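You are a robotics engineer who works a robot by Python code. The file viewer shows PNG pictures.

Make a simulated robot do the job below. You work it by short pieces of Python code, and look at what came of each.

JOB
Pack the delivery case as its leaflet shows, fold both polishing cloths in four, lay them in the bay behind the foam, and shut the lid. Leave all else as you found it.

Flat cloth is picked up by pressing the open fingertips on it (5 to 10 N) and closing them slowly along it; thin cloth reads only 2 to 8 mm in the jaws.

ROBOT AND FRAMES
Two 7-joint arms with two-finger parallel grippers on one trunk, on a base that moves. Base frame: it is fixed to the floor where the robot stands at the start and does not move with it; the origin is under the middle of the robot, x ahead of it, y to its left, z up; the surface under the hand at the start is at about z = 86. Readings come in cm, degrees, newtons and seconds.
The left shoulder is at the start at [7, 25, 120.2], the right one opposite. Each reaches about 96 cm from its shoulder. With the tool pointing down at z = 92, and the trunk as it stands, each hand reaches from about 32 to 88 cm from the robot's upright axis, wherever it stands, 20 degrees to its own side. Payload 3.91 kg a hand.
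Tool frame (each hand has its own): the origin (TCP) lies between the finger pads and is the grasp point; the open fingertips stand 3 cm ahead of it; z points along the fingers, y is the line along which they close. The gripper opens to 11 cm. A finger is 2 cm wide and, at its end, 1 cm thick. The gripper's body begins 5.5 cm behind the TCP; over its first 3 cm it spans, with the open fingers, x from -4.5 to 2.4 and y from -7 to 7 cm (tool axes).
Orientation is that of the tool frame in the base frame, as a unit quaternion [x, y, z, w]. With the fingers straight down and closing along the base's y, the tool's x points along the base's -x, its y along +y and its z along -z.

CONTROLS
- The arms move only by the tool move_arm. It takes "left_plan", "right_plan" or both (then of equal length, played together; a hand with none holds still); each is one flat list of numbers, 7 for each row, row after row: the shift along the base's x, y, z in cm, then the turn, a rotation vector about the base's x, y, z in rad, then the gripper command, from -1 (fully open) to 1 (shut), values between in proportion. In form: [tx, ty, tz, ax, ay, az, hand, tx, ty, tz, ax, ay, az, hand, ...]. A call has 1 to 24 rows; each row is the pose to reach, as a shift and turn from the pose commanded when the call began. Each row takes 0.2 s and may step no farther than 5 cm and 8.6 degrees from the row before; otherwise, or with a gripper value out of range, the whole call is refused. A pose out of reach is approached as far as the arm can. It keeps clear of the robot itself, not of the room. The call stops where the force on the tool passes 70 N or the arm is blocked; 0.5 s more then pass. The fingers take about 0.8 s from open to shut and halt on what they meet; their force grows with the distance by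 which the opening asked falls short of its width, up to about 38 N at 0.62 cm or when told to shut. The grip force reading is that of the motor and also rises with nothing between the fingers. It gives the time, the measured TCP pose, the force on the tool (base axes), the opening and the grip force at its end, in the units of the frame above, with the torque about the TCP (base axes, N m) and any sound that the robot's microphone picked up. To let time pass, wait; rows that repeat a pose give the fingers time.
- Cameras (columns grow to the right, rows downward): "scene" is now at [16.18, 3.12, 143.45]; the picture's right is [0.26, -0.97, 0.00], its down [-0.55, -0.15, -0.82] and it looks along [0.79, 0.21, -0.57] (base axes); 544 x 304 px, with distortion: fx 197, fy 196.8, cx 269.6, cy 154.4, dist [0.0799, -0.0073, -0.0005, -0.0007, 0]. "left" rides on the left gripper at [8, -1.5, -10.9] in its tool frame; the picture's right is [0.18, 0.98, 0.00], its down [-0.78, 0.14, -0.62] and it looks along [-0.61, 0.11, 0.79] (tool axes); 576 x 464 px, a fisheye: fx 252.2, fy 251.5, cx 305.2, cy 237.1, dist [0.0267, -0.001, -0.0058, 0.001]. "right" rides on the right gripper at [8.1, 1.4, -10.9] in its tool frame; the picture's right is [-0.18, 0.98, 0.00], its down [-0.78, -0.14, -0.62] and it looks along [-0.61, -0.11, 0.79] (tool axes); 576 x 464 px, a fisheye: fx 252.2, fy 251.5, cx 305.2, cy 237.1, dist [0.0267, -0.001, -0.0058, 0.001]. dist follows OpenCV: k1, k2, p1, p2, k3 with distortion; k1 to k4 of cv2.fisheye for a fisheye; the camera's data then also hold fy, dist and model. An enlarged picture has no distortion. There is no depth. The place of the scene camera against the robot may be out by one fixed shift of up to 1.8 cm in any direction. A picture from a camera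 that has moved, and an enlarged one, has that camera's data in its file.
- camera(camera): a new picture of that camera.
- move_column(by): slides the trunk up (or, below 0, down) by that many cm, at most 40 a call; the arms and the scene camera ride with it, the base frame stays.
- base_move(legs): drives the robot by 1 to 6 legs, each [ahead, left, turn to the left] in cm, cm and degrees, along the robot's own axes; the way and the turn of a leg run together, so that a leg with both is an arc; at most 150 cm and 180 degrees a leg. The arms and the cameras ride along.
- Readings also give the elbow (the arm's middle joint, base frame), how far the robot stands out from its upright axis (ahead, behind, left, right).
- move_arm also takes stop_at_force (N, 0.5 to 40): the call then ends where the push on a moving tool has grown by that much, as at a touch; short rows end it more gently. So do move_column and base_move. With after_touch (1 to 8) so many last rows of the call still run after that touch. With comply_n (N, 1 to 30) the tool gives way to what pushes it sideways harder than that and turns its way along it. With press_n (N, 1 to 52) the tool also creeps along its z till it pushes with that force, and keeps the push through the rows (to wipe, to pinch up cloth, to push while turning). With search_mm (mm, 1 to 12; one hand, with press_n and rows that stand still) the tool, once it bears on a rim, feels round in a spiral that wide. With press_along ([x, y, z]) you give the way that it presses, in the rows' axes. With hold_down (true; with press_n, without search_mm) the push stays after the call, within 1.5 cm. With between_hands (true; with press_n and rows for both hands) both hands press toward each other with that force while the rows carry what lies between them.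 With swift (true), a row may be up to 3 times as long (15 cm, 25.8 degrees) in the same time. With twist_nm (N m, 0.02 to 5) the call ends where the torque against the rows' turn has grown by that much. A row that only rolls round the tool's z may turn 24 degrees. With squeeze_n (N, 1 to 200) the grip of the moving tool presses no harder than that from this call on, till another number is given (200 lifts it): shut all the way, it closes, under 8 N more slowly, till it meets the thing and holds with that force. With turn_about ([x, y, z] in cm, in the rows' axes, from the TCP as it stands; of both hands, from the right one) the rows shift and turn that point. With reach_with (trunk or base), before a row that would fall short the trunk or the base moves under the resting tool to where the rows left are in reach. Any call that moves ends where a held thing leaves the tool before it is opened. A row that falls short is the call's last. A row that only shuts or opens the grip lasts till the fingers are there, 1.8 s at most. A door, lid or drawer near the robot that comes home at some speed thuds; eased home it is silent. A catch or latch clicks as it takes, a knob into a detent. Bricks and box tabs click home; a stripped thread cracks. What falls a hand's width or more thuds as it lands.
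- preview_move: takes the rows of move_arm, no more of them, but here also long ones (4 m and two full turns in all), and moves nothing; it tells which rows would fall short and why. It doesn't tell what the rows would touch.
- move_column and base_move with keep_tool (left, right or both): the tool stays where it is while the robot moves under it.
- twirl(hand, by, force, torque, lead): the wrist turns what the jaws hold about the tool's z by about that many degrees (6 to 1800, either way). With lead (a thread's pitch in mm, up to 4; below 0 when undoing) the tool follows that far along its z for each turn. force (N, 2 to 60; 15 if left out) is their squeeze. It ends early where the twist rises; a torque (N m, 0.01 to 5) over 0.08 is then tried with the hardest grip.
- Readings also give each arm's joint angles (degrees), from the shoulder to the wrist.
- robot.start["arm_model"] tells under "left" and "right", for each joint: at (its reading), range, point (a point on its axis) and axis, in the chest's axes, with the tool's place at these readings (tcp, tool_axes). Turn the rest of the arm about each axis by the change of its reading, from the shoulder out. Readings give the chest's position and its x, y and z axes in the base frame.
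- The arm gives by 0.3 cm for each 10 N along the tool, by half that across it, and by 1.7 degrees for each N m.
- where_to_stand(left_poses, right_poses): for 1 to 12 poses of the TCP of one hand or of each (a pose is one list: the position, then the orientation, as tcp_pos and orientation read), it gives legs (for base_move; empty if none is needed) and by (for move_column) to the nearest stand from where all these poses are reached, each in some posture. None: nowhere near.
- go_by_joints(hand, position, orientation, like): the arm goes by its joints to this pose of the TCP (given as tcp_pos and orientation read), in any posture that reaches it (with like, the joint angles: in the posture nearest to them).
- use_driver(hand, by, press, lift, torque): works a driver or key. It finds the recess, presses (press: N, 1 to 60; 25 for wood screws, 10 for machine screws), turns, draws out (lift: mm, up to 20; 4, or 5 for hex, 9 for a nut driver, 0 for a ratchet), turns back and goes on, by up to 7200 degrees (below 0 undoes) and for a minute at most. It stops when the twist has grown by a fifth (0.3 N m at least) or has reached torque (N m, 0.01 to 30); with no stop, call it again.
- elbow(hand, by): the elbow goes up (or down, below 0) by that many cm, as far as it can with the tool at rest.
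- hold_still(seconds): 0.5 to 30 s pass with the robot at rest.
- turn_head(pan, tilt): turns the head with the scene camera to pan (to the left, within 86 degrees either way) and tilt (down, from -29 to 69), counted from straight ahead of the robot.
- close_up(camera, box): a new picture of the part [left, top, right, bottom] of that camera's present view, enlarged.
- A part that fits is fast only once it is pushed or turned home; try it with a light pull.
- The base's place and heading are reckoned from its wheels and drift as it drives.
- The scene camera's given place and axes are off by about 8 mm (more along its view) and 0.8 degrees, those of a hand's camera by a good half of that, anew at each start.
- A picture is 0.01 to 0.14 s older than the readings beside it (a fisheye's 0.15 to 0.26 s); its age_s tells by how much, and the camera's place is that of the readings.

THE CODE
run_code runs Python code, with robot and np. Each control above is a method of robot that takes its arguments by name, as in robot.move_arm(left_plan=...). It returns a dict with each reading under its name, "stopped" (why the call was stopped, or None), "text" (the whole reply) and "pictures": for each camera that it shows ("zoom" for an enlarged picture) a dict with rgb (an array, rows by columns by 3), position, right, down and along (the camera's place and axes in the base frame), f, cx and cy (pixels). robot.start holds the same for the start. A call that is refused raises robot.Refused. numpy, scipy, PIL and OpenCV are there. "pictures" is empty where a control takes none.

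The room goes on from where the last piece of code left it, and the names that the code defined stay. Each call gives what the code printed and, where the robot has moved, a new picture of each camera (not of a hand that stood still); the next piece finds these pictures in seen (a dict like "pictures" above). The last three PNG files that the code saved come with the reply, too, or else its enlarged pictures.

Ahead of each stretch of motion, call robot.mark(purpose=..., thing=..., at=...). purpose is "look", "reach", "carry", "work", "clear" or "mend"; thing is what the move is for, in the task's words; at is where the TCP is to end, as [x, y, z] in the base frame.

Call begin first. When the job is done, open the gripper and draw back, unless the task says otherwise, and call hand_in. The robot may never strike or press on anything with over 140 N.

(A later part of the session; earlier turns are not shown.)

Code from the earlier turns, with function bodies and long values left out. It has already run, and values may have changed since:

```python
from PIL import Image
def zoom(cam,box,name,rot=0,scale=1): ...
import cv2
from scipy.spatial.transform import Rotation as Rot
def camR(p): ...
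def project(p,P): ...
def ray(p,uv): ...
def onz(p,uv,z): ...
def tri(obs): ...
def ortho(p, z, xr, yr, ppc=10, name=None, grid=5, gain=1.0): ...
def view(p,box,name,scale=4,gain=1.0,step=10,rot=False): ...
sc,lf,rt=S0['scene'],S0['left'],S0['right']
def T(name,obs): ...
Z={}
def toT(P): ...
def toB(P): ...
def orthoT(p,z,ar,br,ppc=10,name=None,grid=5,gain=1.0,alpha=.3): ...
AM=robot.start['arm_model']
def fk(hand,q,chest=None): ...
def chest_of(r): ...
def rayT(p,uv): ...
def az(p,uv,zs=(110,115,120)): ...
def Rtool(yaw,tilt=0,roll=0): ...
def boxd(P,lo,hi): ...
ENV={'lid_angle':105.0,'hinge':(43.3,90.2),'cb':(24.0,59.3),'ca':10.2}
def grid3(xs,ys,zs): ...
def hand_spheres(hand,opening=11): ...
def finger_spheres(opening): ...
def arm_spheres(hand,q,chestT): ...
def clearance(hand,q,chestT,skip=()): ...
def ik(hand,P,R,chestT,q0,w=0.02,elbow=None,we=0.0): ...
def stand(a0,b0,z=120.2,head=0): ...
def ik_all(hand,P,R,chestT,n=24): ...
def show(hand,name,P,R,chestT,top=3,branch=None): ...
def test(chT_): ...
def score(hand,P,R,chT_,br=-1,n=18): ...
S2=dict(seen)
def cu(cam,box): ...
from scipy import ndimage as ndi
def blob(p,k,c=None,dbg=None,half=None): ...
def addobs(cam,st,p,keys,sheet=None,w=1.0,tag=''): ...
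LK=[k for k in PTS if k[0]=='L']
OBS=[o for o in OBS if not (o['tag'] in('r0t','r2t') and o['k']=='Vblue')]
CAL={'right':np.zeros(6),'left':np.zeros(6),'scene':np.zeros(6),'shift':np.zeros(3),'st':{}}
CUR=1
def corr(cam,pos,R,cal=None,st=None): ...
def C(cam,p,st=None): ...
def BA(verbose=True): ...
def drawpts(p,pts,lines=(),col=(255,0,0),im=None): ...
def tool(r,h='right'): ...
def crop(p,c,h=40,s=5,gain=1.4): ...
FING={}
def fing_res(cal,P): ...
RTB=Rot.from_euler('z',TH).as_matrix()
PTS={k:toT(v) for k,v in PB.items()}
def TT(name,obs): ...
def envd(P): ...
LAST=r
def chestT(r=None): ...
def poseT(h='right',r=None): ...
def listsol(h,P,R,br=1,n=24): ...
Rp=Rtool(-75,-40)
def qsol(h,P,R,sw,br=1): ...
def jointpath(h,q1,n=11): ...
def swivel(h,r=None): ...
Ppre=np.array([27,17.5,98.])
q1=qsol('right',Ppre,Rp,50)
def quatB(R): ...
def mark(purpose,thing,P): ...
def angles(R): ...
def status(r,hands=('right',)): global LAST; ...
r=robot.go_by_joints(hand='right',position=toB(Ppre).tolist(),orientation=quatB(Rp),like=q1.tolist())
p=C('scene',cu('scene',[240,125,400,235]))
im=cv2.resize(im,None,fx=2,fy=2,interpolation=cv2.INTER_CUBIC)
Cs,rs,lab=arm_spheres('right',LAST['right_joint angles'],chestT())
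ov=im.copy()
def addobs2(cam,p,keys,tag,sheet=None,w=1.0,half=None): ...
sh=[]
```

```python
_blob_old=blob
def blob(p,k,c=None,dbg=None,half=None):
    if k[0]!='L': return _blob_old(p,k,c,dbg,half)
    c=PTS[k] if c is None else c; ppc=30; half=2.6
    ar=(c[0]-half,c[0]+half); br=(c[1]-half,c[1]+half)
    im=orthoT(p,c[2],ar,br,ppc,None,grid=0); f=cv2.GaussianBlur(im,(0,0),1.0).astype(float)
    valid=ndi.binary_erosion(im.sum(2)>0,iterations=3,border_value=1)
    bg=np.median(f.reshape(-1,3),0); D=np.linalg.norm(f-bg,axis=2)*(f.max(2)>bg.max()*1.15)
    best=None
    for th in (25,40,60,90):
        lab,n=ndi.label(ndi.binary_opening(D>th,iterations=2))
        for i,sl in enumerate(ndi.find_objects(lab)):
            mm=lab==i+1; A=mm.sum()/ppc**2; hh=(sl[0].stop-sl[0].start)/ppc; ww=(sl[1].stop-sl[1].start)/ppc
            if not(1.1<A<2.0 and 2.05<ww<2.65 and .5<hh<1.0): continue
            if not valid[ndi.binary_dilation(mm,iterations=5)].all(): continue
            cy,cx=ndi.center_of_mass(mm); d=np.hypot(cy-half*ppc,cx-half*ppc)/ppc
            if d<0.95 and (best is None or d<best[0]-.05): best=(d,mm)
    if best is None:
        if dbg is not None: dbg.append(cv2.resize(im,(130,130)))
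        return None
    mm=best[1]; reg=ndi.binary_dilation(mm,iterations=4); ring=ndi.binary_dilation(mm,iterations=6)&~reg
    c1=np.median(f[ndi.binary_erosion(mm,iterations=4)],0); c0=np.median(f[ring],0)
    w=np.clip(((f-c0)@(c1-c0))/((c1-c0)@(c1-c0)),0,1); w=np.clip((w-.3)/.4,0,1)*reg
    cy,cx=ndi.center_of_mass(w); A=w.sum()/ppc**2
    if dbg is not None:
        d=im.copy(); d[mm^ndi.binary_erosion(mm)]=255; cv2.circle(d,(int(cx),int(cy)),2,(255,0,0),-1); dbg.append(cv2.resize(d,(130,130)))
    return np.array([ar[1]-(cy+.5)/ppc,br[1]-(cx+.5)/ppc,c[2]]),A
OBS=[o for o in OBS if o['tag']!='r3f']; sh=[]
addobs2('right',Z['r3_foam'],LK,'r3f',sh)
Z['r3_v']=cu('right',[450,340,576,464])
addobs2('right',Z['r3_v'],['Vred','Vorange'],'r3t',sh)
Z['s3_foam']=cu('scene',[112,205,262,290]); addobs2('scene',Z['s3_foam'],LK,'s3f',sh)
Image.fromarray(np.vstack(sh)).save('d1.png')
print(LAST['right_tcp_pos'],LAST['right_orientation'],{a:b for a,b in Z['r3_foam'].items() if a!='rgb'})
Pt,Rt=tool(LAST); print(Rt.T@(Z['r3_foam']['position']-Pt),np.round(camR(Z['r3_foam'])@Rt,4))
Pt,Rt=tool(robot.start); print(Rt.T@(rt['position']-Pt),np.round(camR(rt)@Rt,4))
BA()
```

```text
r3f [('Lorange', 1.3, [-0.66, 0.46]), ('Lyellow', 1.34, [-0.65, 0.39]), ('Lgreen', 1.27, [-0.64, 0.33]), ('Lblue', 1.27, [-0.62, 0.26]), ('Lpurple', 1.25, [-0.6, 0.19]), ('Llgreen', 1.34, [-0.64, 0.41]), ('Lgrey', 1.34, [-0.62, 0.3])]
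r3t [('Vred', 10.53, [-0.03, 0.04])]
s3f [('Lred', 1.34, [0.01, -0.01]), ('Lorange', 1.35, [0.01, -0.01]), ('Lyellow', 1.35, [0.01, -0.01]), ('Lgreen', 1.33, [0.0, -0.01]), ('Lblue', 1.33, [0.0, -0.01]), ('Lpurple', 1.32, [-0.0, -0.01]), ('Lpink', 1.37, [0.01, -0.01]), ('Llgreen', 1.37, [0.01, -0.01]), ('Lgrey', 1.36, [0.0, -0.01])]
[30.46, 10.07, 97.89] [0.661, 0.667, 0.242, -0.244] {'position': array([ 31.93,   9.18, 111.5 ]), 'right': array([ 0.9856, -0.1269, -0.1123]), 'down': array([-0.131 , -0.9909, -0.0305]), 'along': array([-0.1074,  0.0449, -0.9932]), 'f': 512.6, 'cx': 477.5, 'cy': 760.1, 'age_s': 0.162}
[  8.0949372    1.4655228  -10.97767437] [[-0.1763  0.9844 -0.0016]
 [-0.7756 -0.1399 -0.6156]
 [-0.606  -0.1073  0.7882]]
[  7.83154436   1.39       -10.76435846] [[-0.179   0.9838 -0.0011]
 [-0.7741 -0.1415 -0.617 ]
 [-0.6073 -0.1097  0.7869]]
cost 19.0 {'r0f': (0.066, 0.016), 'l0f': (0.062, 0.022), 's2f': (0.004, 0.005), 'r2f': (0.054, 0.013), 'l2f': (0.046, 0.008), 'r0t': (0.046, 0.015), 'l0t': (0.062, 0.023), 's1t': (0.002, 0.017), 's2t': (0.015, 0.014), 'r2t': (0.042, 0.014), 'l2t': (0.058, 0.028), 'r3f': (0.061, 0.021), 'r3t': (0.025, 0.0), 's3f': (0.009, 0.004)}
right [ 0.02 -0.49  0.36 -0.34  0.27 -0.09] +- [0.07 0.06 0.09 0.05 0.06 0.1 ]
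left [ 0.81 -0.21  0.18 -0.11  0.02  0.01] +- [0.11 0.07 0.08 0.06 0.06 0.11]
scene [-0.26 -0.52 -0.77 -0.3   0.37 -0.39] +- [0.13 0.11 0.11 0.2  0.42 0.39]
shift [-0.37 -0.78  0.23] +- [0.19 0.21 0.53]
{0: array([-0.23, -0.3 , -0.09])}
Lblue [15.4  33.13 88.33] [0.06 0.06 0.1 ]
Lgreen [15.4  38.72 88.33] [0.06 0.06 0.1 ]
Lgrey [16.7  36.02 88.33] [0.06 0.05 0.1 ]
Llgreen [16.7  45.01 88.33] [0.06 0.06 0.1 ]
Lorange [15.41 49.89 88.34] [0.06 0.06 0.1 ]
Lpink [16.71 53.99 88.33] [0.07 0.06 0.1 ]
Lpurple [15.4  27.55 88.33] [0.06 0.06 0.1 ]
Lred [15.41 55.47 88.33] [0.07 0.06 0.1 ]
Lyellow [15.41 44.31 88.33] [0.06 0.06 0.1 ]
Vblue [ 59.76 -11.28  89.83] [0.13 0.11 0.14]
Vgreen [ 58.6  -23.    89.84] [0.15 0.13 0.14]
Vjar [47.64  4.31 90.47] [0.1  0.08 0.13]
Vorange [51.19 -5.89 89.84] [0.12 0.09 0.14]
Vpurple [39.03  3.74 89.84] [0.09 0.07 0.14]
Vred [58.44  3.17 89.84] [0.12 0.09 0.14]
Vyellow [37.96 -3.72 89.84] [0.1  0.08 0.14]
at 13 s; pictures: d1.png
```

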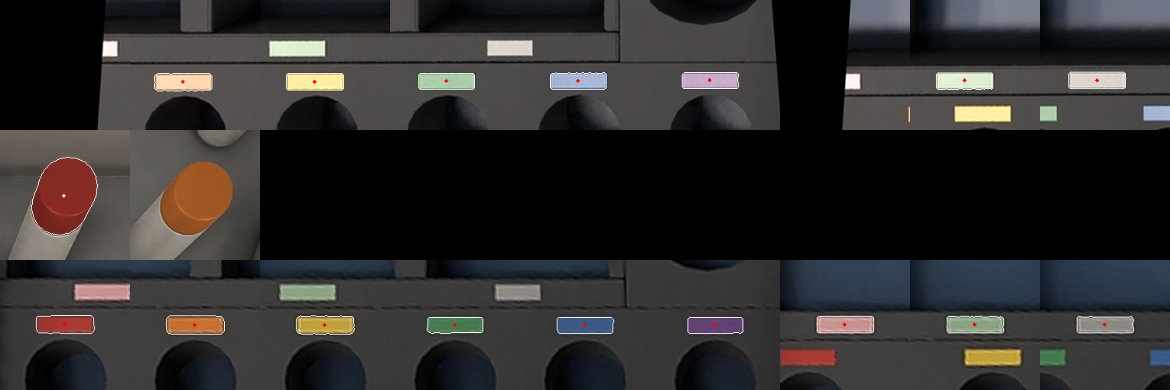

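```python
def camintool(r,p,h):
    Pt,Rt=tool(r,h); M=camR(p)@Rt
    return np.round(Rt.T@(np.array(p['position'])-Pt),2),np.round(M[2],4),np.round(M[0],4)
print('start R',camintool(robot.start,rt,'right')); print('start L',camintool(robot.start,lf,'left'))
r2={'right_tcp_pos':[18.48,26.82,147.85],'right_orientation':[0.001,1.0,0.0,-0.001],'left_tcp_pos':[26.72,78.06,135.56],'left_orientation':[0.001,1.0,-0.001,-0.001]}
print('st2 R',camintool(r2,S2['right'],'right'),camintool(r2,Z['r2_foam'],'right')); print('st2 L',camintool(r2,S2['left'],'left'))
print('now',camintool(LAST,seen['right'],'right'))
rr=robot.camera(camera='right'); print(rr['text']); print(rr.keys())
tcp,Rt,_,_=fk('right',LAST['right_joint angles'],chest_of(LAST)); print('fk',np.round(tcp,2),LAST['right_tcp_pos'],np.round(Rt.T@(seen['right']['position']-tcp),2))
tcp,Rt,_,_=fk('right',robot.start['right_joint angles'],chest_of(robot.start)); print('fk',np.round(tcp,2),np.round(Rt.T@(rt['position']-tcp),2))
tcp,Rt,_,_=fk('left',robot.start['left_joint angles'],chest_of(robot.start)); print('fk',np.round(tcp,2),np.round(Rt.T@(lf['position']-tcp),2))
print('commanded',np.round(toB(Ppre),2))
```

```text
start R (array([  7.83,   1.39, -10.76]), array([-0.6073, -0.1097,  0.7869]), array([-0.179 ,  0.9838, -0.0011]))
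start L (array([  7.94,  -1.51, -10.95]), array([-0.607 ,  0.1125,  0.7868]), array([ 0.1795,  0.9838, -0.0022]))
st2 R (array([  8.03,   1.59, -10.9 ]), array([-0.6053, -0.1095,  0.7884]), array([-1.785e-01,  9.840e-01, -5.000e-04])) (array([  8.03,   1.59, -10.9 ]), array([-0.6053, -0.1095,  0.7884]), array([-1.785e-01,  9.840e-01, -5.000e-04]))
st2 L (array([  7.95,  -1.55, -11.07]), array([-0.6053,  0.1103,  0.7884]), array([ 0.178,  0.984, -0.001]))
now (array([  8.09,   1.47, -10.98]), array([-0.606 , -0.1073,  0.7882]), array([-0.1763,  0.9844, -0.0016]))
taken
dict_keys(['stopped', 'text', 'taken', 'pictures'])
fk [30.27  9.93 98.14] [30.46, 10.07, 97.89] [  8.04   1.72 -10.68]
fk [3.4270e+01 4.0000e-02 1.3797e+02] [  7.46   1.77 -10.67]
fk [ 42.53  51.29 125.84] [  7.57  -1.27 -10.76]
commanded [30.56 10.06 98.  ]
at 13 s; pictures: none, as the robot has not moved
```

```python
MOUNT={}
for h,sg in(('right',1),('left',-1)):
    al=np.array([-0.6058,-0.1097*sg,0.788]); al/=np.linalg.norm(al); ri=np.array([-0.178*sg,0.984,0]); ri-=al*(ri@al); ri/=np.linalg.norm(ri)
    MOUNT[h]=(np.array([8.0,1.48*sg,-10.92]),np.array([ri,np.cross(al,ri),al]))
def toolfromcam(h,p):
    Rt=camR(p).T@MOUNT[h][1]; U,_,Vt=np.linalg.svd(Rt); Rt=U@Vt
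    return np.array(p['position'])-Rt@MOUNT[h][0],Rt
def camposeT(h='right',p=None):
    p=p or robot.camera(camera=h)['pictures'][h]
    P,R=toolfromcam(h,p); return toT(P),RTB.T@R
for h,items in {'right':[('rf1',-1,(346,147),(400,265)),('rf2',1,(103.5,169),(98.5,293))],'left':[('lf1',-1,(440,185),(445.5,315)),('lf2',1,(144,150),(91,262))]}.items():
    L=[]
    for k,sg,u1,u2 in items:
        p=Z[k]; Pt,Rt=toolfromcam(h,p)
        for sx,uv in((1,u1),(-1,u2)):
            L.append((Pt+Rt@np.array([sx*0.97,sg*5.53,3.0]),camR(p)@ray(p,uv),np.array(p['position'],float),camR(p)))
    FING[h]=L
BA(); print(np.round(fing_res(CAL,PTS).reshape(-1,3)*0.1,2).tolist())
rows=[]
for zz in (86.0,87.5):
    rows.append(np.hstack([orthoT(p,zz,(48,58),(15,25),36,None,grid=1,gain=1.8,alpha=.12) for p in (C('right',Z['r_pink'],0),C('right',Z['r3_pink']),C('scene',Z['s2_pink']))]))
Image.fromarray(np.vstack(rows)).save('o1.png')
```

```text
cost 16.4 {'r0f': (0.059, 0.016), 'l0f': (0.053, 0.019), 's2f': (0.004, 0.004), 'r2f': (0.067, 0.013), 'l2f': (0.058, 0.012), 'r0t': (0.042, 0.014), 'l0t': (0.059, 0.024), 's1t': (0.003, 0.016), 's2t': (0.009, 0.016), 'r2t': (0.03, 0.009), 'l2t': (0.049, 0.031), 'r3f': (0.046, 0.019), 'r3t': (0.038, 0.0), 's3f': (0.007, 0.003)}
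right [-0.05 -0.54  0.41 -0.26  0.22 -0.09] +- [0.07 0.06 0.09 0.05 0.06 0.1 ]
left [ 0.74 -0.21  0.27 -0.15  0.09 -0.  ] +- [0.11 0.07 0.08 0.05 0.06 0.11]
scene [-0.22 -0.48 -0.7  -0.25  0.39 -0.4 ] +- [0.13 0.11 0.11 0.2  0.42 0.39]
shift [-0.31 -0.67  0.19] +- [0.19 0.21 0.53]
{0: array([-0.25, -0.3 , -0.1 ])}
Lblue [15.45 33.18 88.32] [0.05 0.06 0.1 ]
Lgreen [15.46 38.77 88.32] [0.06 0.06 0.1 ]
Lgrey [16.75 36.07 88.32] [0.05 0.05 0.1 ]
Llgreen [16.77 45.05 88.32] [0.06 0.06 0.1 ]
Lorange [15.48 49.94 88.33] [0.06 0.06 0.1 ]
Lpink [16.79 54.03 88.33] [0.07 0.06 0.1 ]
Lpurple [15.44 27.6  88.32] [0.05 0.06 0.1 ]
Lred [15.5  55.52 88.33] [0.07 0.06 0.1 ]
Lyellow [15.47 44.35 88.32] [0.06 0.06 0.1 ]
Vblue [ 59.73 -11.27  89.84] [0.13 0.11 0.14]
Vgreen [ 58.57 -22.98  89.85] [0.14 0.13 0.14]
Vjar [47.64  4.33 90.49] [0.1  0.08 0.13]
Vorange [51.18 -5.86 89.85] [0.11 0.09 0.14]
Vpurple [39.04  3.78 89.85] [0.09 0.07 0.13]
Vred [58.44  3.18 89.85] [0.11 0.09 0.13]
Vyellow [37.95 -3.68 89.85] [0.1  0.08 0.13]
[[-0.02, 0.01, -0.01], [-0.02, 0.05, -0.0], [-0.02, 0.0, 0.01], [-0.02, -0.02, 0.01], [0.01, 0.03, 0.01], [0.0, 0.01, 0.0], [-0.01, 0.01, 0.0], [0.02, 0.02, -0.0]]
at 13 s; pictures: o1.png
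```

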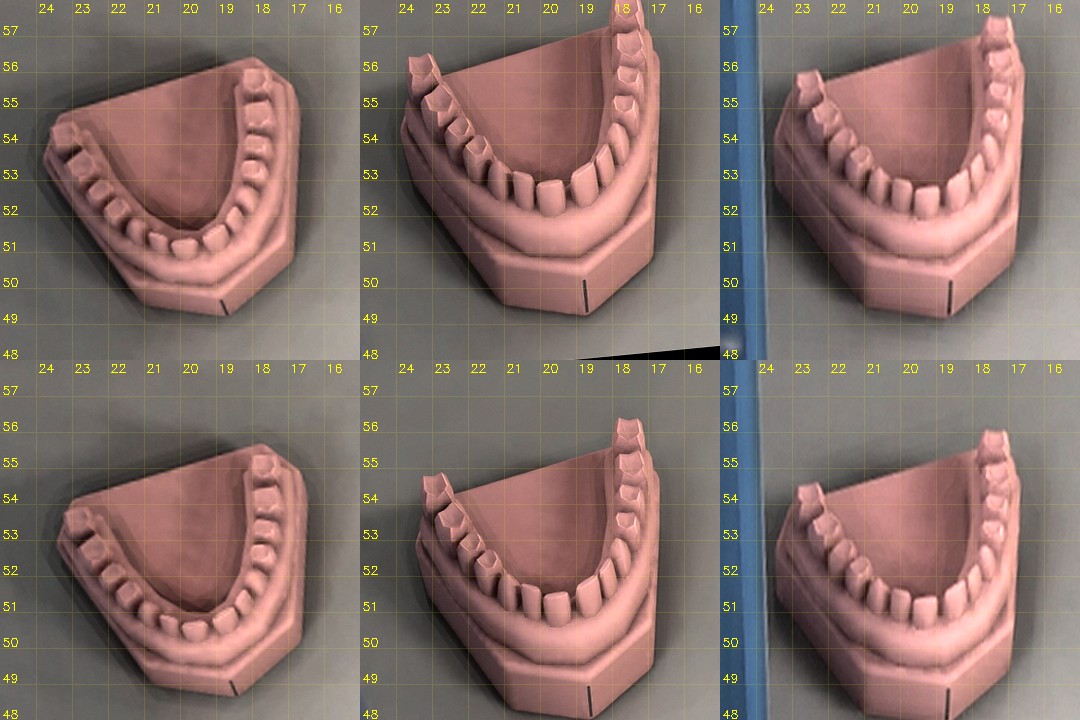

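```python
from scipy.spatial.transform import Slerp
ZT=86.0; ENV.update(hinge=(42.1,90.0),cb=(23.8,59.2),ca=9.4)
def envd(P):
    out={}
    out['table']=boxd(P,(5.5,-30.2,80),(66,61,ZT))
    out['ltable']=boxd(P,(3,61,0),(70,200,90.5))
    out['wall']=65.0-P[:,0]
    out['side']=boxd(P,(37,-38,0),(70,-30.3,250))
    out['shelf']=boxd(P,(44.7,-40,118.2),(70,14.9,170))
    out['case']=boxd(P,(ENV['ca'],ENV['cb'][0],ZT),(ENV['hinge'][0],ENV['cb'][1],90.2))
    an=np.radians(ENV['lid_angle']); u=np.array([-np.cos(an),0,np.sin(an)]); n=np.array([np.sin(an),0,np.cos(an)])
    Q=P-np.array([ENV['hinge'][0],0,ENV['hinge'][1]])
    L=np.stack([Q@u,P[:,1],Q@n],-1)
    out['lid']=np.minimum(boxd(L,(0,ENV['cb'][0],0),(32.8,ENV['cb'][1],3.0)),boxd(L,(32.8,37.5,1.5),(35.3,45.5,2.6)))
    return out
def gcmd(w): return float(np.clip(1-2*w/11.0,-1,1))
GRIP={'right':11.0,'left':11.0}
def make_path(P0,R0,w0,wps,vmax=3.6,wmax=6.5,acc=1.3,blend=3.0,vend=0.0):
    """wps: list of (P,R,w); R or w may be None (kept). Returns a list of (P,R,w) rows, corners rounded, eased in and out."""
    Ps=[np.array(P0,float)]; Rs=[R0]; Ws=[w0]
    for P,R,w in wps:
        Ps.append(np.array(P,float)); Rs.append(Rs[-1] if R is None else R); Ws.append(Ws[-1] if w is None else w)
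    k=vmax/wmax
    L=[max(np.linalg.norm(Ps[i+1]-Ps[i]),k*np.degrees(Rot.from_matrix(Rs[i+1]@Rs[i].T).magnitude()),1e-3) for i in range(len(wps))]
    S_=np.concatenate([[0],np.cumsum(L)]); sl=Slerp(S_,Rot.from_matrix(np.array(Rs))); PA=np.array(Ps)
    lin=lambda s_:np.array([np.interp(s_,S_,PA[:,j]) for j in range(3)])
    def pos(s_):
        for i in range(1,len(S_)-1):
            b=min(blend,L[i-1]/2,L[i]/2)
            if abs(s_-S_[i])<b:
                t=(s_-S_[i]+b)/(2*b); return (1-t)**2*lin(S_[i]-b)+2*t*(1-t)*PA[i]+t*t*lin(S_[i]+b)
        return lin(s_)
    tot=S_[-1]
    for n in range(1,400):
        v=np.array([min(vmax,acc*(i+.7),vend+acc*0.7*(n-i-.4)) for i in range(n)])
        if v.sum()>=tot: break
    ss=np.cumsum(v)*tot/v.sum(); ss[-1]=tot
    return [(pos(s_),sl(min(s_,tot)).as_matrix(),float(np.interp(s_,S_,Ws))) for s_ in ss]
def to_plan(rows,P0,R0):
    out=[]
    for P,R,w in rows:
        out+=(RTB@(P-P0)).tolist()+(RTB@Rot.from_matrix(R@R0.T).as_rotvec()).tolist()+[gcmd(w)]
    return [float(x) for x in out]
def simulate(h,rows,q=None,verbose=True,skip=(),every=1):
    q=np.array(LAST[h+'_joint angles']) if q is None else q; worst={}; rg=np.array(AM[h]['range']); mm=99
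    for i,(P,R,w) in enumerate(rows):
        q,e=ik(h,P,R,chestT(),q,w=0.3)
        for c in clearance(h,q,chestT(),skip):
            if c[1] not in worst or c[0]<worst[c[1]][0]: worst[c[1]]=(c[0],c[2],i)
        mm=min(mm,np.minimum(q-rg[:,0],rg[:,1]-q).min())
        if e>0.3: print('  row',i,'ik err',round(e,2),np.round(q))
    if verbose: print('sim',len(rows),'rows; end q',np.round(q).astype(int).tolist(),'limit margin',round(mm),sorted([(v[0],k,v[1],v[2]) for k,v in worst.items()])[:4])
    return q
def run_rows(h,rows,P0,R0,**kw):
    r=None
    while rows:
        n=len(rows) if len(rows)<=24 else int(np.ceil(len(rows)/np.ceil(len(rows)/24)))
        part,rows=rows[:n],rows[n:]
        r=robot.move_arm(**{h+'_plan':to_plan(part,P0,R0)},**kw)
        P0,R0=part[-1][0],part[-1][1]; GRIP[h]=part[-1][2]
        if r['stopped']: break
    return r
def go(h,wps,dry=False,kw={},cur=None,**pk):
    P0,R0=cur or camposeT(h)
    rows=make_path(P0,R0,GRIP[h],wps,**pk)
    if dry:
        simulate(h,rows)
        if len(rows)<=24:
            pv=robot.preview_move(**{h+'_plan':to_plan(rows,P0,R0)}); print(pv['text'][:400])
        return rows
    r=run_rows(h,rows,P0,R0,**kw); status(r,(h,)); return r
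def hd(deg): return np.array([np.cos(np.radians(deg)),np.sin(np.radians(deg)),0.])
def model_grasp(c,yaw,tilt,apex=0.55,z0=None):
    """c: centre of the model; yaw/tilt as Rtool (tilt<0). TCP so that the pad's low corner is beside the centre line."""
    t=np.radians(-tilt); s_=3*np.sin(t)-np.cos(t)+0.3*(1/np.tan(t)-np.tan(t))*0.5+0.05; dz=3*np.cos(t)+np.sin(t)
    P=np.array([c[0],c[1],(ZT if z0 is None else z0)+apex+dz])+hd(yaw)*s_
    return P,Rtool(yaw,tilt)
Pg,Rg=model_grasp((52.10,19.51),-74.2,-40); print(Pg)
_=go('right',[(Pg+[-8,-0.5,5],Rg,8.4),(Pg+[0,0,4],Rg,8.4)],dry=True)
```

```text
[52.44449346 18.29258594 89.49092094]
sim 11 rows; end q [48, 25, -34, 58, -100, 86, -79] limit margin 29 [(2.8, 'shelf', 'hand', 4), (3.0, 'wall', 'hand', 10), (4.0, 'lid', 'hand', 7), (9.2, 'table', 'fore', 0)]
every row is in reach
at 13 s; pictures: scene
```

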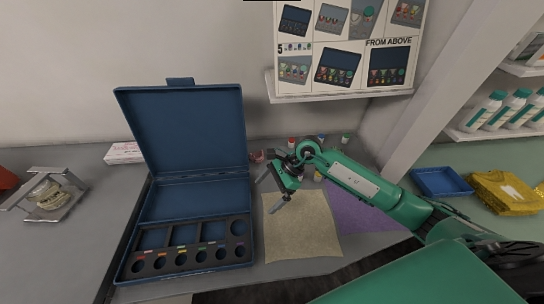

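```python
mark('reach','pink dental model',Pg)
r=go('right',[(Pg+[-8,-0.5,4.6],Rg,8.4),(Pg+[0,0,3.8],Rg,8.4)])
print(camposeT()[0])
```

```text
right stop: None P [52.48 18.31 93.3 ] ang [-74.2 -40.1  -0.5] w 8.38 gf 0.0 F [0.6 0.2 0.1] q [48, 26, -35, 59, -99, 86, -78] sw 45 el [22.0, -10.0, 107.0] chest z 130.11 [(3.1, 'wall', 'hand'), (4.5, 'shelf', 'fore')]
   | right joints allow a turn about the tool's z of: [250.0, -90.0]
[52.50019602 18.29815359 93.26499718]
at 15 s; pictures: scene, right
```

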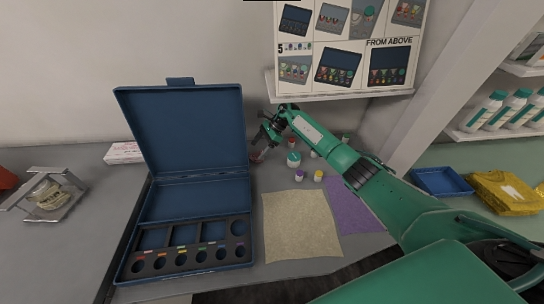

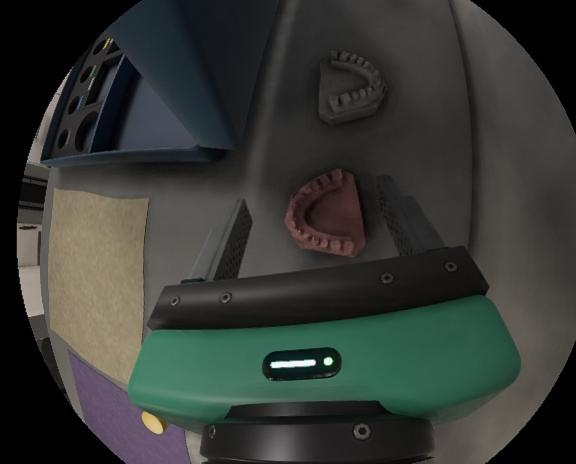

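```python
Z['r4_pink']=cu('right',[275,160,380,265]); Z['r4_grey']=cu('right',[305,40,400,135])
Z['r4_lid']=cu('right',[120,0,320,170])
def outline(c,yaw):
    # heptagon of the base; yaw = heading of the front tip
    L=np.array([[2.96,0],[1.95,2.1],[-2.1,3.53],[-2.96,2.75],[-2.96,-2.75],[-2.1,-3.53],[1.95,-2.1]])
    cs,sn=np.cos(np.radians(yaw)),np.sin(np.radians(yaw))
    return np.stack([c[0]+cs*L[:,0]-sn*L[:,1],c[1]+sn*L[:,0]+cs*L[:,1]],1)
def ov_ortho(p,z,c,half,ppc,polys=(),circles=(),gain=1.8,grid=1):
    ar=(c[0]-half,c[0]+half); br=(c[1]-half,c[1]+half)
    im=orthoT(p,z,ar,br,ppc,None,grid=grid,gain=gain,alpha=.08)
    tp=lambda a,b:(int(((br[1]-b)*ppc-.5)*16),int(((ar[1]-a)*ppc-.5)*16))
    for poly,col in polys:
        for i in range(len(poly)): cv2.line(im,tp(*poly[i-1][:2]),tp(*poly[i][:2]),col,1,cv2.LINE_AA,4)
    for cc,r_,col in circles: cv2.circle(im,tp(*cc[:2]),int(r_*ppc*16),col,1,cv2.LINE_AA,4)
    return im
pk=C('right',Z['r4_pink']); gr=C('right',Z['r4_grey'])
Image.fromarray(np.vstack([np.hstack([ov_ortho(pk,z,(52,19.5),4.5,60,[(outline((52.10,19.51),195.8),(0,255,255))]),ov_ortho(gr,z,(55,30.5),4.5,60,gain=2.5)]) for z in (86,87.45)])).save('o1.png')
Image.fromarray(np.clip(Z['r4_lid']['rgb']*1.8,0,255).astype(np.uint8)).resize((1000,1000),Image.LANCZOS).save('z1.png')
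```

```text
at 15 s; pictures: o1.png, z1.png
```

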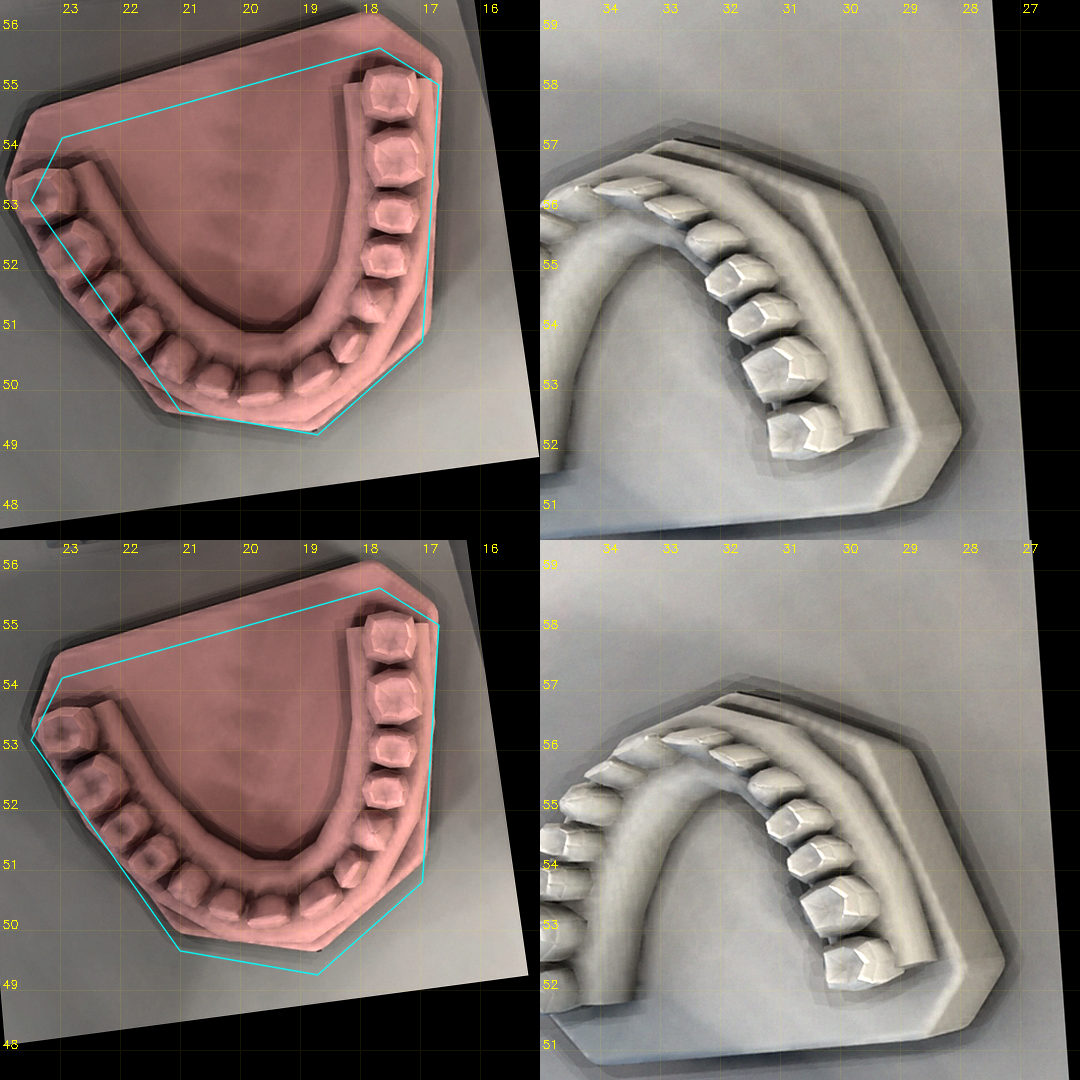

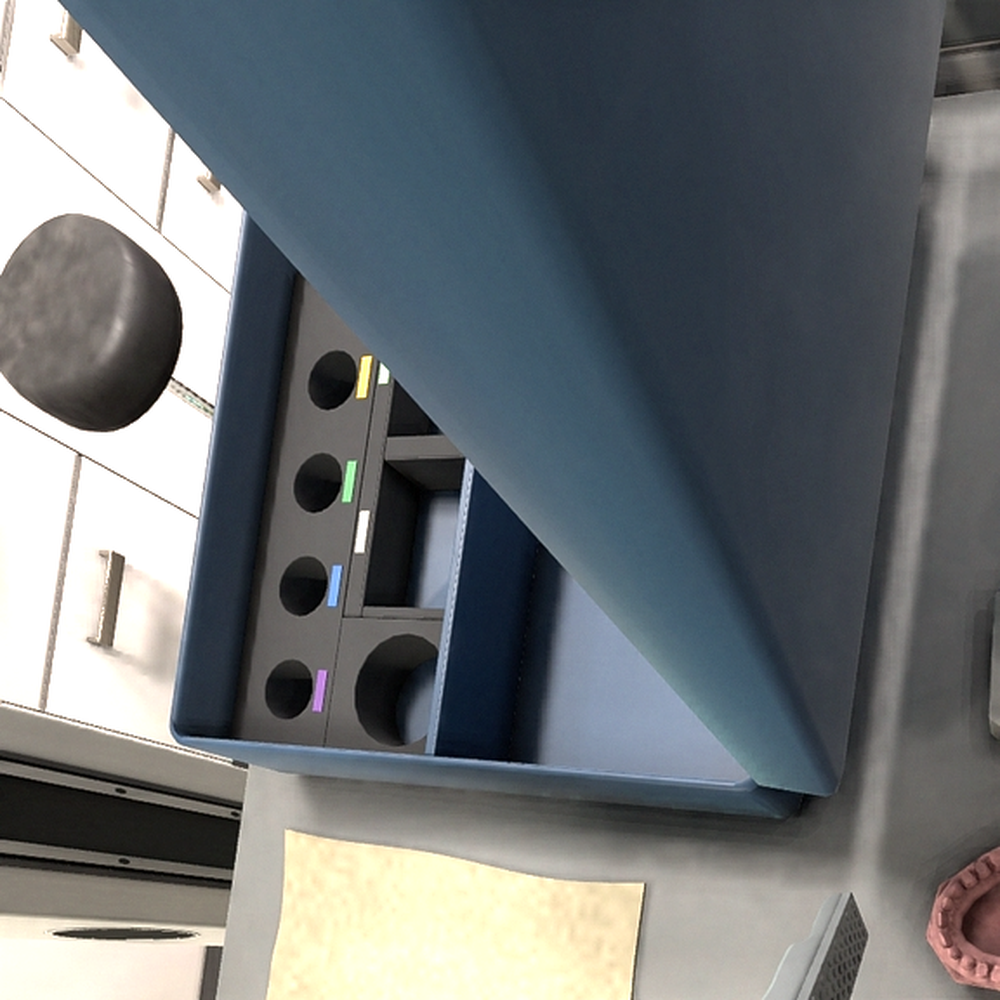

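```python
pl=C('right',Z['r4_lid'])
def onb(p,uv,b):
    o,d=rayT(p,uv); return o+d*(b-o[1])/d[1]
for uv in [(838,793),(660,400),(480,0),(752,782),(400,395),(62,0)]:
    print([np.round(onb(pl,(uv[0]*.576,uv[1]*.576),b),1).tolist() for b in (23.8,24.2)])
Pg,Rg=model_grasp((52.52,19.63),-74.3,-40)
mark('reach','pink dental model',Pg)
r=go('right',[(Pg,Rg,8.0)],vmax=2.0)
def grip(h,w,squeeze=None,n=1,**kw):
    if squeeze: kw['squeeze_n']=squeeze
    r=robot.move_arm(**{h+'_plan':[0,0,0,0,0,0,gcmd(w)]*n},**kw); GRIP[h]=w; status(r,(h,)); return r
if not r['stopped']:
    r=grip('right',0,squeeze=20)
```

```text
[[45.9, 23.8, 90.0], [45.4, 24.2, 88.9]]
[[49.0, 23.8, 102.2], [48.7, 24.2, 101.9]]
[[49.5, 23.8, 104.4], [49.2, 24.2, 104.2]]
[[42.5, 23.8, 90.4], [41.8, 24.2, 89.4]]
[[45.5, 23.8, 102.4], [44.9, 24.2, 102.1]]
[[46.2, 23.8, 104.7], [45.7, 24.2, 104.5]]
right stop: None P [53.   18.4  89.48] ang [-74.3 -39.7   0.2] w 8.01 gf 0.0 F [ 0.5 -0.1 -0.4] q [48, 24, -36, 54, -99, 83, -83] sw 45 el [22.0, -9.0, 107.0] chest z 130.11 [(2.8, 'wall', 'hand'), (5.3, 'lid', 'hand')]
   | right joints allow a turn about the tool's z of: [260.0, -80.0]
right stop: None P [53.04 18.38 89.5 ] ang [-74.2 -39.9   0.1] w 6.06 gf 17.4 F [-0.6 -1.   0.1] q [47, 24, -35, 54, -100, 83, -83] sw 44 el [22.0, -8.0, 106.0] chest z 130.15 [(2.8, 'wall', 'hand'), (5.4, 'table', 'hand')]
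   | right joints allow a turn about the tool's z of: [260.0, -80.0]
at 18 s; pictures: scene, right
```

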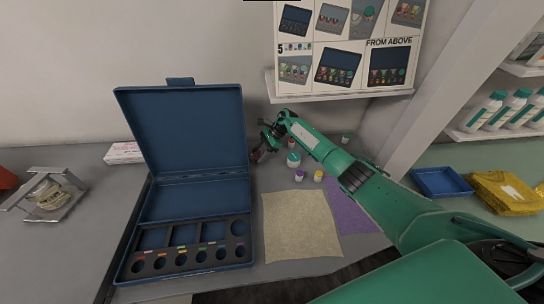

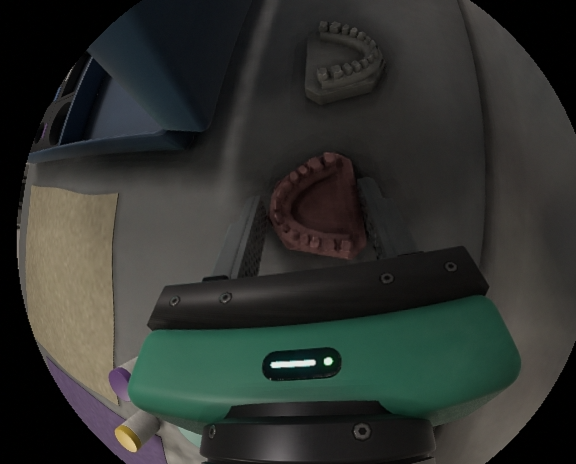

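```python
Z['r5_pink']=cu('right',[240,135,400,285]); Z['r5_grey']=cu('right',[295,10,395,110])
pk=C('right',Z['r5_pink']); gr5=C('right',Z['r5_grey'])
Image.fromarray(np.vstack([np.hstack([ov_ortho(pk,87.45,(52.5,19.5),5,55,[(outline((52.52,19.63),195.7),(0,255,255))],gain=2.2),np.clip(cv2.resize(pk['rgb'],(550,550))*2.2,0,255).astype(np.uint8)]),
  np.hstack([ov_ortho(g_,87.45,(54,31.5),5,55,[(outline((54.0,31.55),4),(0,255,255))],gain=2.5) for g_ in (gr,gr5)])])).save('o1.png')
print(camposeT()[0],angles(camposeT()[1]))
```

```text
[52.86053158 18.59220929 89.5948889 ] [-74.3 -39.9   0.2]
at 18 s; pictures: o1.png
```

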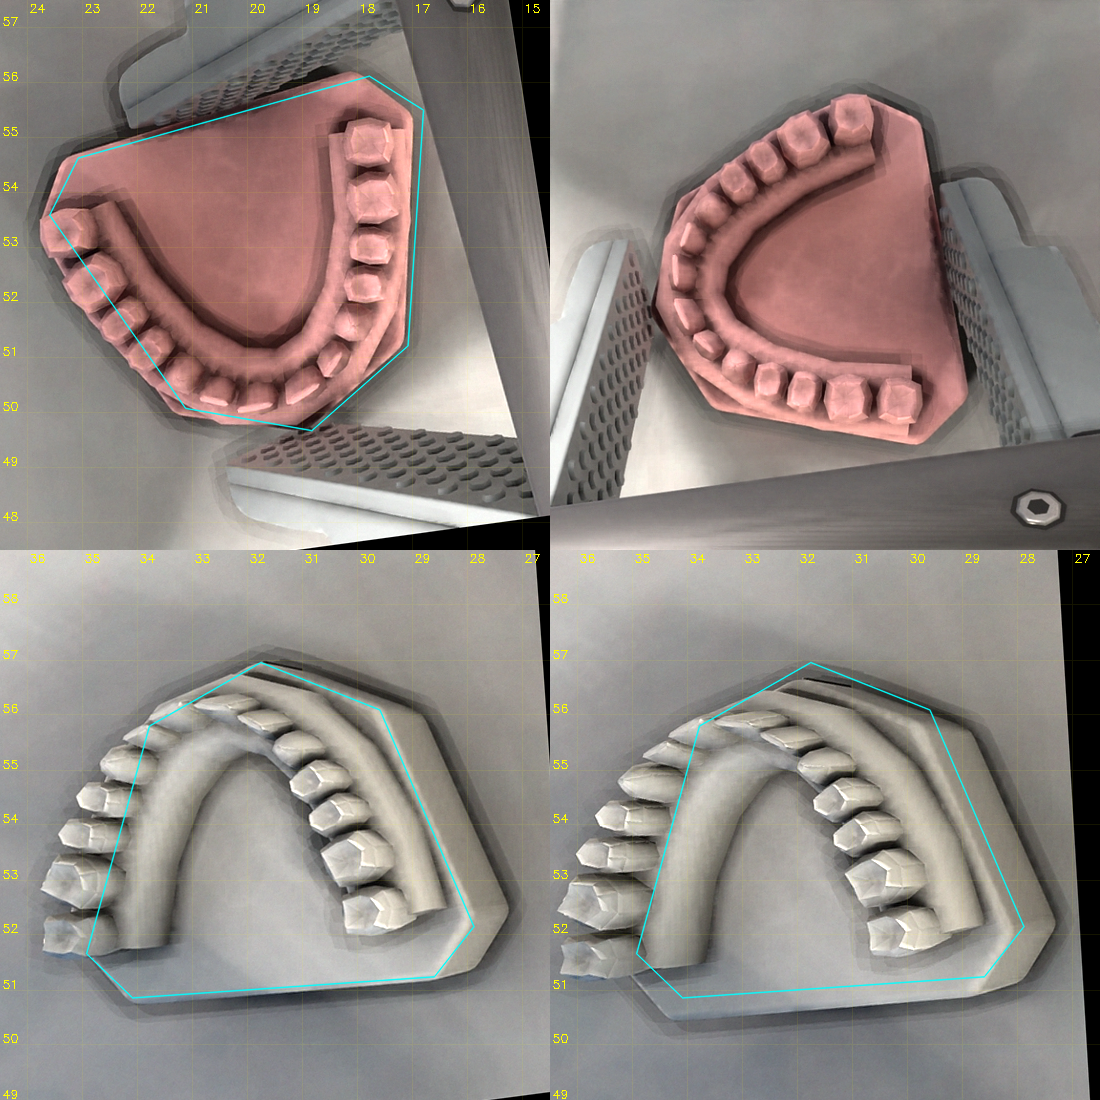

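```python
CMD={}
def fuse(h,r,pred=None,gain=0.35):
    Pm,Rm=poseT(h,r); Pc,Rc=camposeT(h); P=(Pm+Pc)/2
    R=Slerp([0,1],Rot.from_matrix([Rm,Rc]))(0.5).as_matrix()
    if pred is None or np.linalg.norm(pred[0]-P)>0.6 or np.degrees(Rot.from_matrix(pred[1]@R.T).magnitude())>2: CMD[h]=(P,R)
    else: CMD[h]=(pred[0]+gain*(P-pred[0]),Slerp([0,1],Rot.from_matrix([pred[1],R]))(gain).as_matrix())
def go(h,wps,dry=False,kw={},**pk):
    P0,R0=CMD[h]
    rows=make_path(P0,R0,GRIP[h],wps,**pk)
    if dry:
        simulate(h,rows)
        rr=rows if len(rows)<=24 else rows[::-1][::int(np.ceil(len(rows)/24))][::-1]
        pv=robot.preview_move(**{h+'_plan':to_plan(rr,P0,R0)}); print(pv['text'][:500])
        return rows
    r=run_rows(h,rows,P0,R0,**kw); status(r,(h,)); fuse(h,r,None if r['stopped'] else rows[-1][:2]); return r
fuse('right',LAST,(Pg,Rg),0.5); print(CMD['right'][0])
POCK={'pink':np.array([20.58,54.0]),'green':np.array([20.57,45.02]),'grey':np.array([20.55,36.04])}
Rq=Rtool(-90,-40); Pq=np.array([POCK['pink'][0]-0.05,POCK['pink'][1]-1.27,93.0])
P0=CMD['right'][0]
wp=[(P0+[-0.5,-1.2,3.5],None,0),((46,15.3,94.2),None,0),((34,15.5,96),Rtool(-82,-40),0),((22,34,96.5),Rq,0),(Pq+[0,0,3],Rq,0),(Pq,Rq,0)]
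_=go('right',wp,dry=True)
p3=C('right',Z['r3_foam'])
Image.fromarray(np.hstack([ov_ortho(p3,z,(20.5,38),6,45) for z in (88.32,87.0)])).save('o1.png')
```

```text
[52.90633958 18.44942168 89.5191827 ]
sim 22 rows; end q [29, -1, -54, 93, -145, 73, -16] limit margin 19 [(2.3, 'table', 'fore', 15), (2.6, 'wall', 'hand', 0), (3.3, 'shelf', 'hand', 5), (4.5, 'case', 'hand', 21)]
every row is in reach
at 18 s; pictures: scene, o1.png
```

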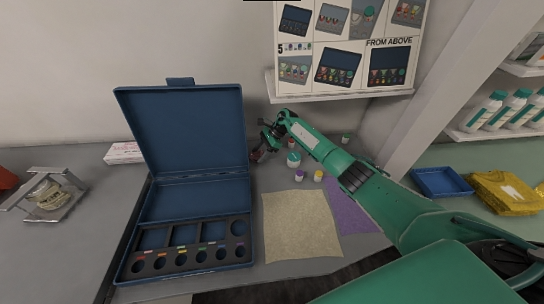

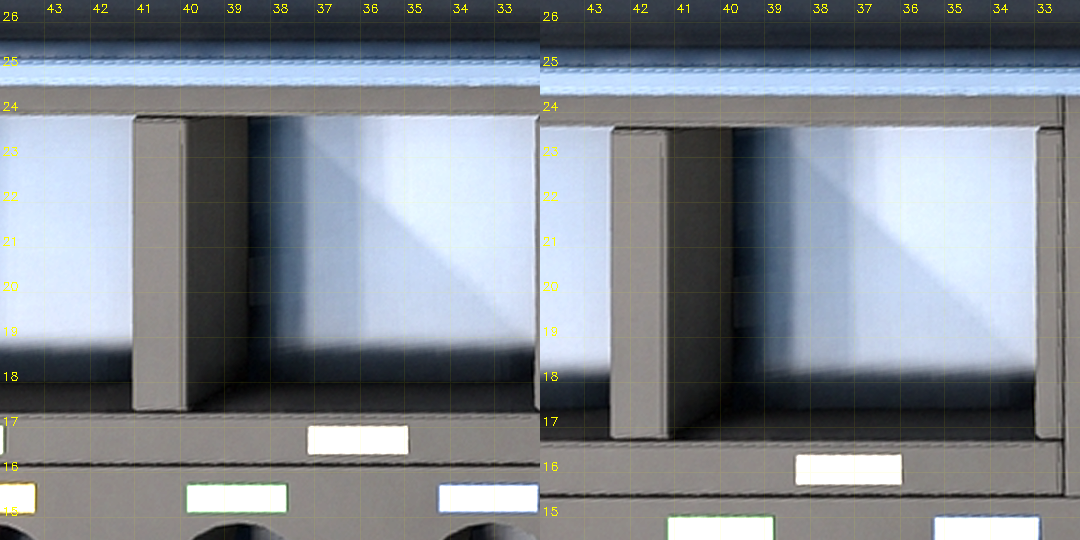

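```python
wp=[(P0+[-0.5,-1.2,3.5],None,0),((46,15.3,94.2),None,0),((34,15.5,97.5),Rtool(-82,-40),0),((23,34,100),Rq,0),(Pq+[0,0,4],Rq,0),(Pq,Rq,0)]
rows=make_path(*CMD['right'],0,wp); q=simulate('right',rows); print(fk('right',q,chestT())[2][3])
mark('carry','pink dental model',Pq+[0,0,-1.6])
r=go('right',wp)
```

```text
sim 22 rows; end q [31, -1, -55, 93, -144, 72, -15] limit margin 20 [(2.5, 'shelf', 'hand', 5), (2.6, 'wall', 'hand', 0), (3.3, 'table', 'fore', 21), (4.5, 'case', 'hand', 21)]
[10.69634128  6.61519633 96.29937848]
right stop: None P [20.55 52.61 93.02] ang [-90.2 -40.    0.1] w 6.05 gf 17.7 F [ 0.2 -0.  -0.7] q [31, 0, -56, 94, -144, 72, -14] sw 28 el [11.0, 6.0, 97.0] chest z 130.17 [(3.4, 'table', 'fore'), (4.6, 'case', 'hand')]
   | right joints allow a turn about the tool's z of: [40.0, -270.0]
at 23 s; pictures: scene, right
```

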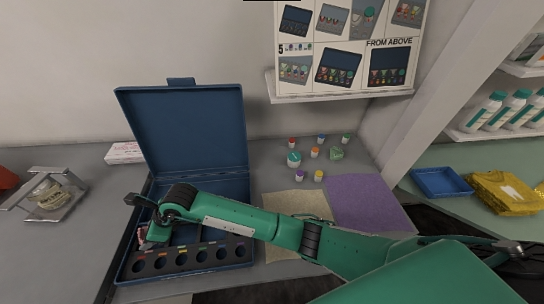

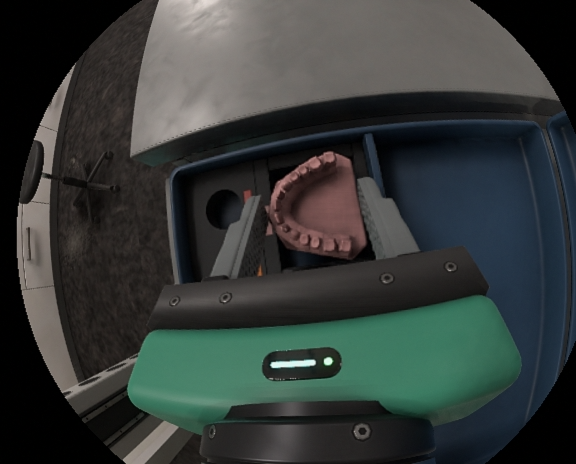

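```python
def rect(c,da,db): return np.array([[c[0]+da/2,c[1]+db/2],[c[0]+da/2,c[1]-db/2],[c[0]-da/2,c[1]-db/2],[c[0]-da/2,c[1]+db/2]])
def check_model(name,s_,zoff,box=(195,125,410,300),fn='o1.png',gain=2.0,yawoff=0):
    p=cu('right',box); pc=C('right',p); P,R=camposeT('right',p); y=angles(R)[0]
    c=P[:2]-hd(y)[:2]*s_; zb=P[2]-zoff
    print('cam TCP',np.round(P,2),angles(R),'model centre',np.round(c,2),'bottom z',round(zb,2),'pocket',POCK[name])
    fy=y-90+yawoff
    a=ov_ortho(pc,zb+1.45,POCK[name],5.5,50,[(outline(c,fy),(0,255,255))],gain=gain)
    b=ov_ortho(pc,88.32,POCK[name],5.5,50,[(rect(POCK[name],6.52,7.72),(0,255,255))],gain=gain*1.5)
    Image.fromarray(np.hstack([a,b])).save(fn); return p,P,R
p6,_,_=check_model('pink',1.27,3.59)
zoom('scene',[115,205,195,275],'z1.png',0,2)
```

```text
cam TCP [20.51 52.78 93.08] [-90.1 -39.9   0. ] model centre [20.51 54.05] bottom z 89.49 pocket [20.58 54.  ]
at 23 s; pictures: o1.png, z1.png
```

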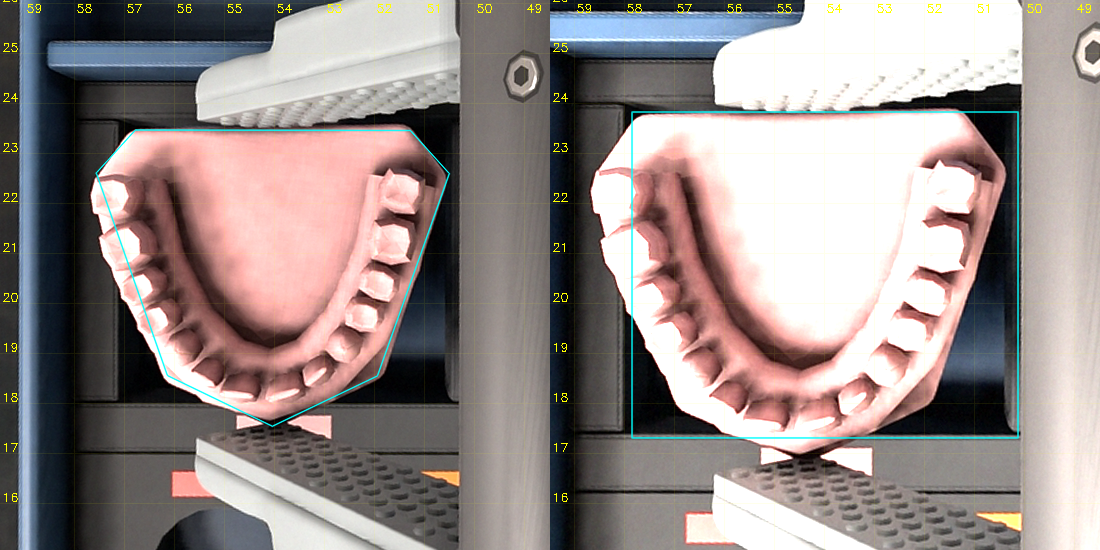

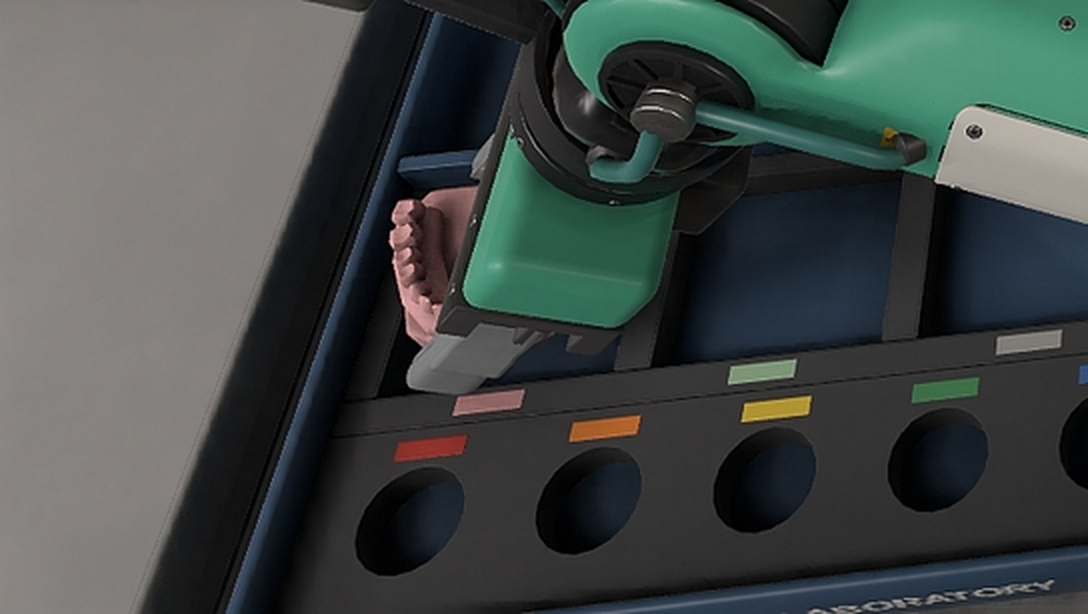

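```python
def rel(h,d,w=None,R=None,**k):
    P,R0=CMD[h]; return go(h,[(P+np.array(d,float),R,w)],**k)
mark('carry','pink dental model',CMD['right'][0]+[0.06,0,-1.65])
r=rel('right',[0.06,0,-1.65],vmax=0.7,kw=dict(stop_at_force=4))
if not r['stopped']:
    mark('clear','pink dental model',CMD['right'][0])
    r=grip('right',6.7,n=3)
```

```text
right stop: None P [20.57 52.9  91.36] ang [-90.  -40.    0.1] w 6.05 gf 17.2 F [ 0.1 -0.3 -1.2] q [30, 0, -56, 93, -144, 70, -15] sw 28 el [11.0, 6.0, 96.0] chest z 130.17 [(3.1, 'case', 'hand'), (3.2, 'table', 'fore')]
   | right joints allow a turn about the tool's z of: [50.0, -270.0]
right stop: None P [20.54 52.9  91.33] ang [-89.9 -39.8   0.1] w 6.75 gf 0.0 F [ 0.9 -1.  -1. ] q [30, 0, -56, 92, -144, 70, -15] sw 28 el [11.0, 6.0, 96.0] chest z 130.17 [(3.0, 'case', 'hand'), (3.2, 'table', 'fore')]
   | right joints allow a turn about the tool's z of: [50.0, -270.0]
at 25 s; pictures: scene, right
```

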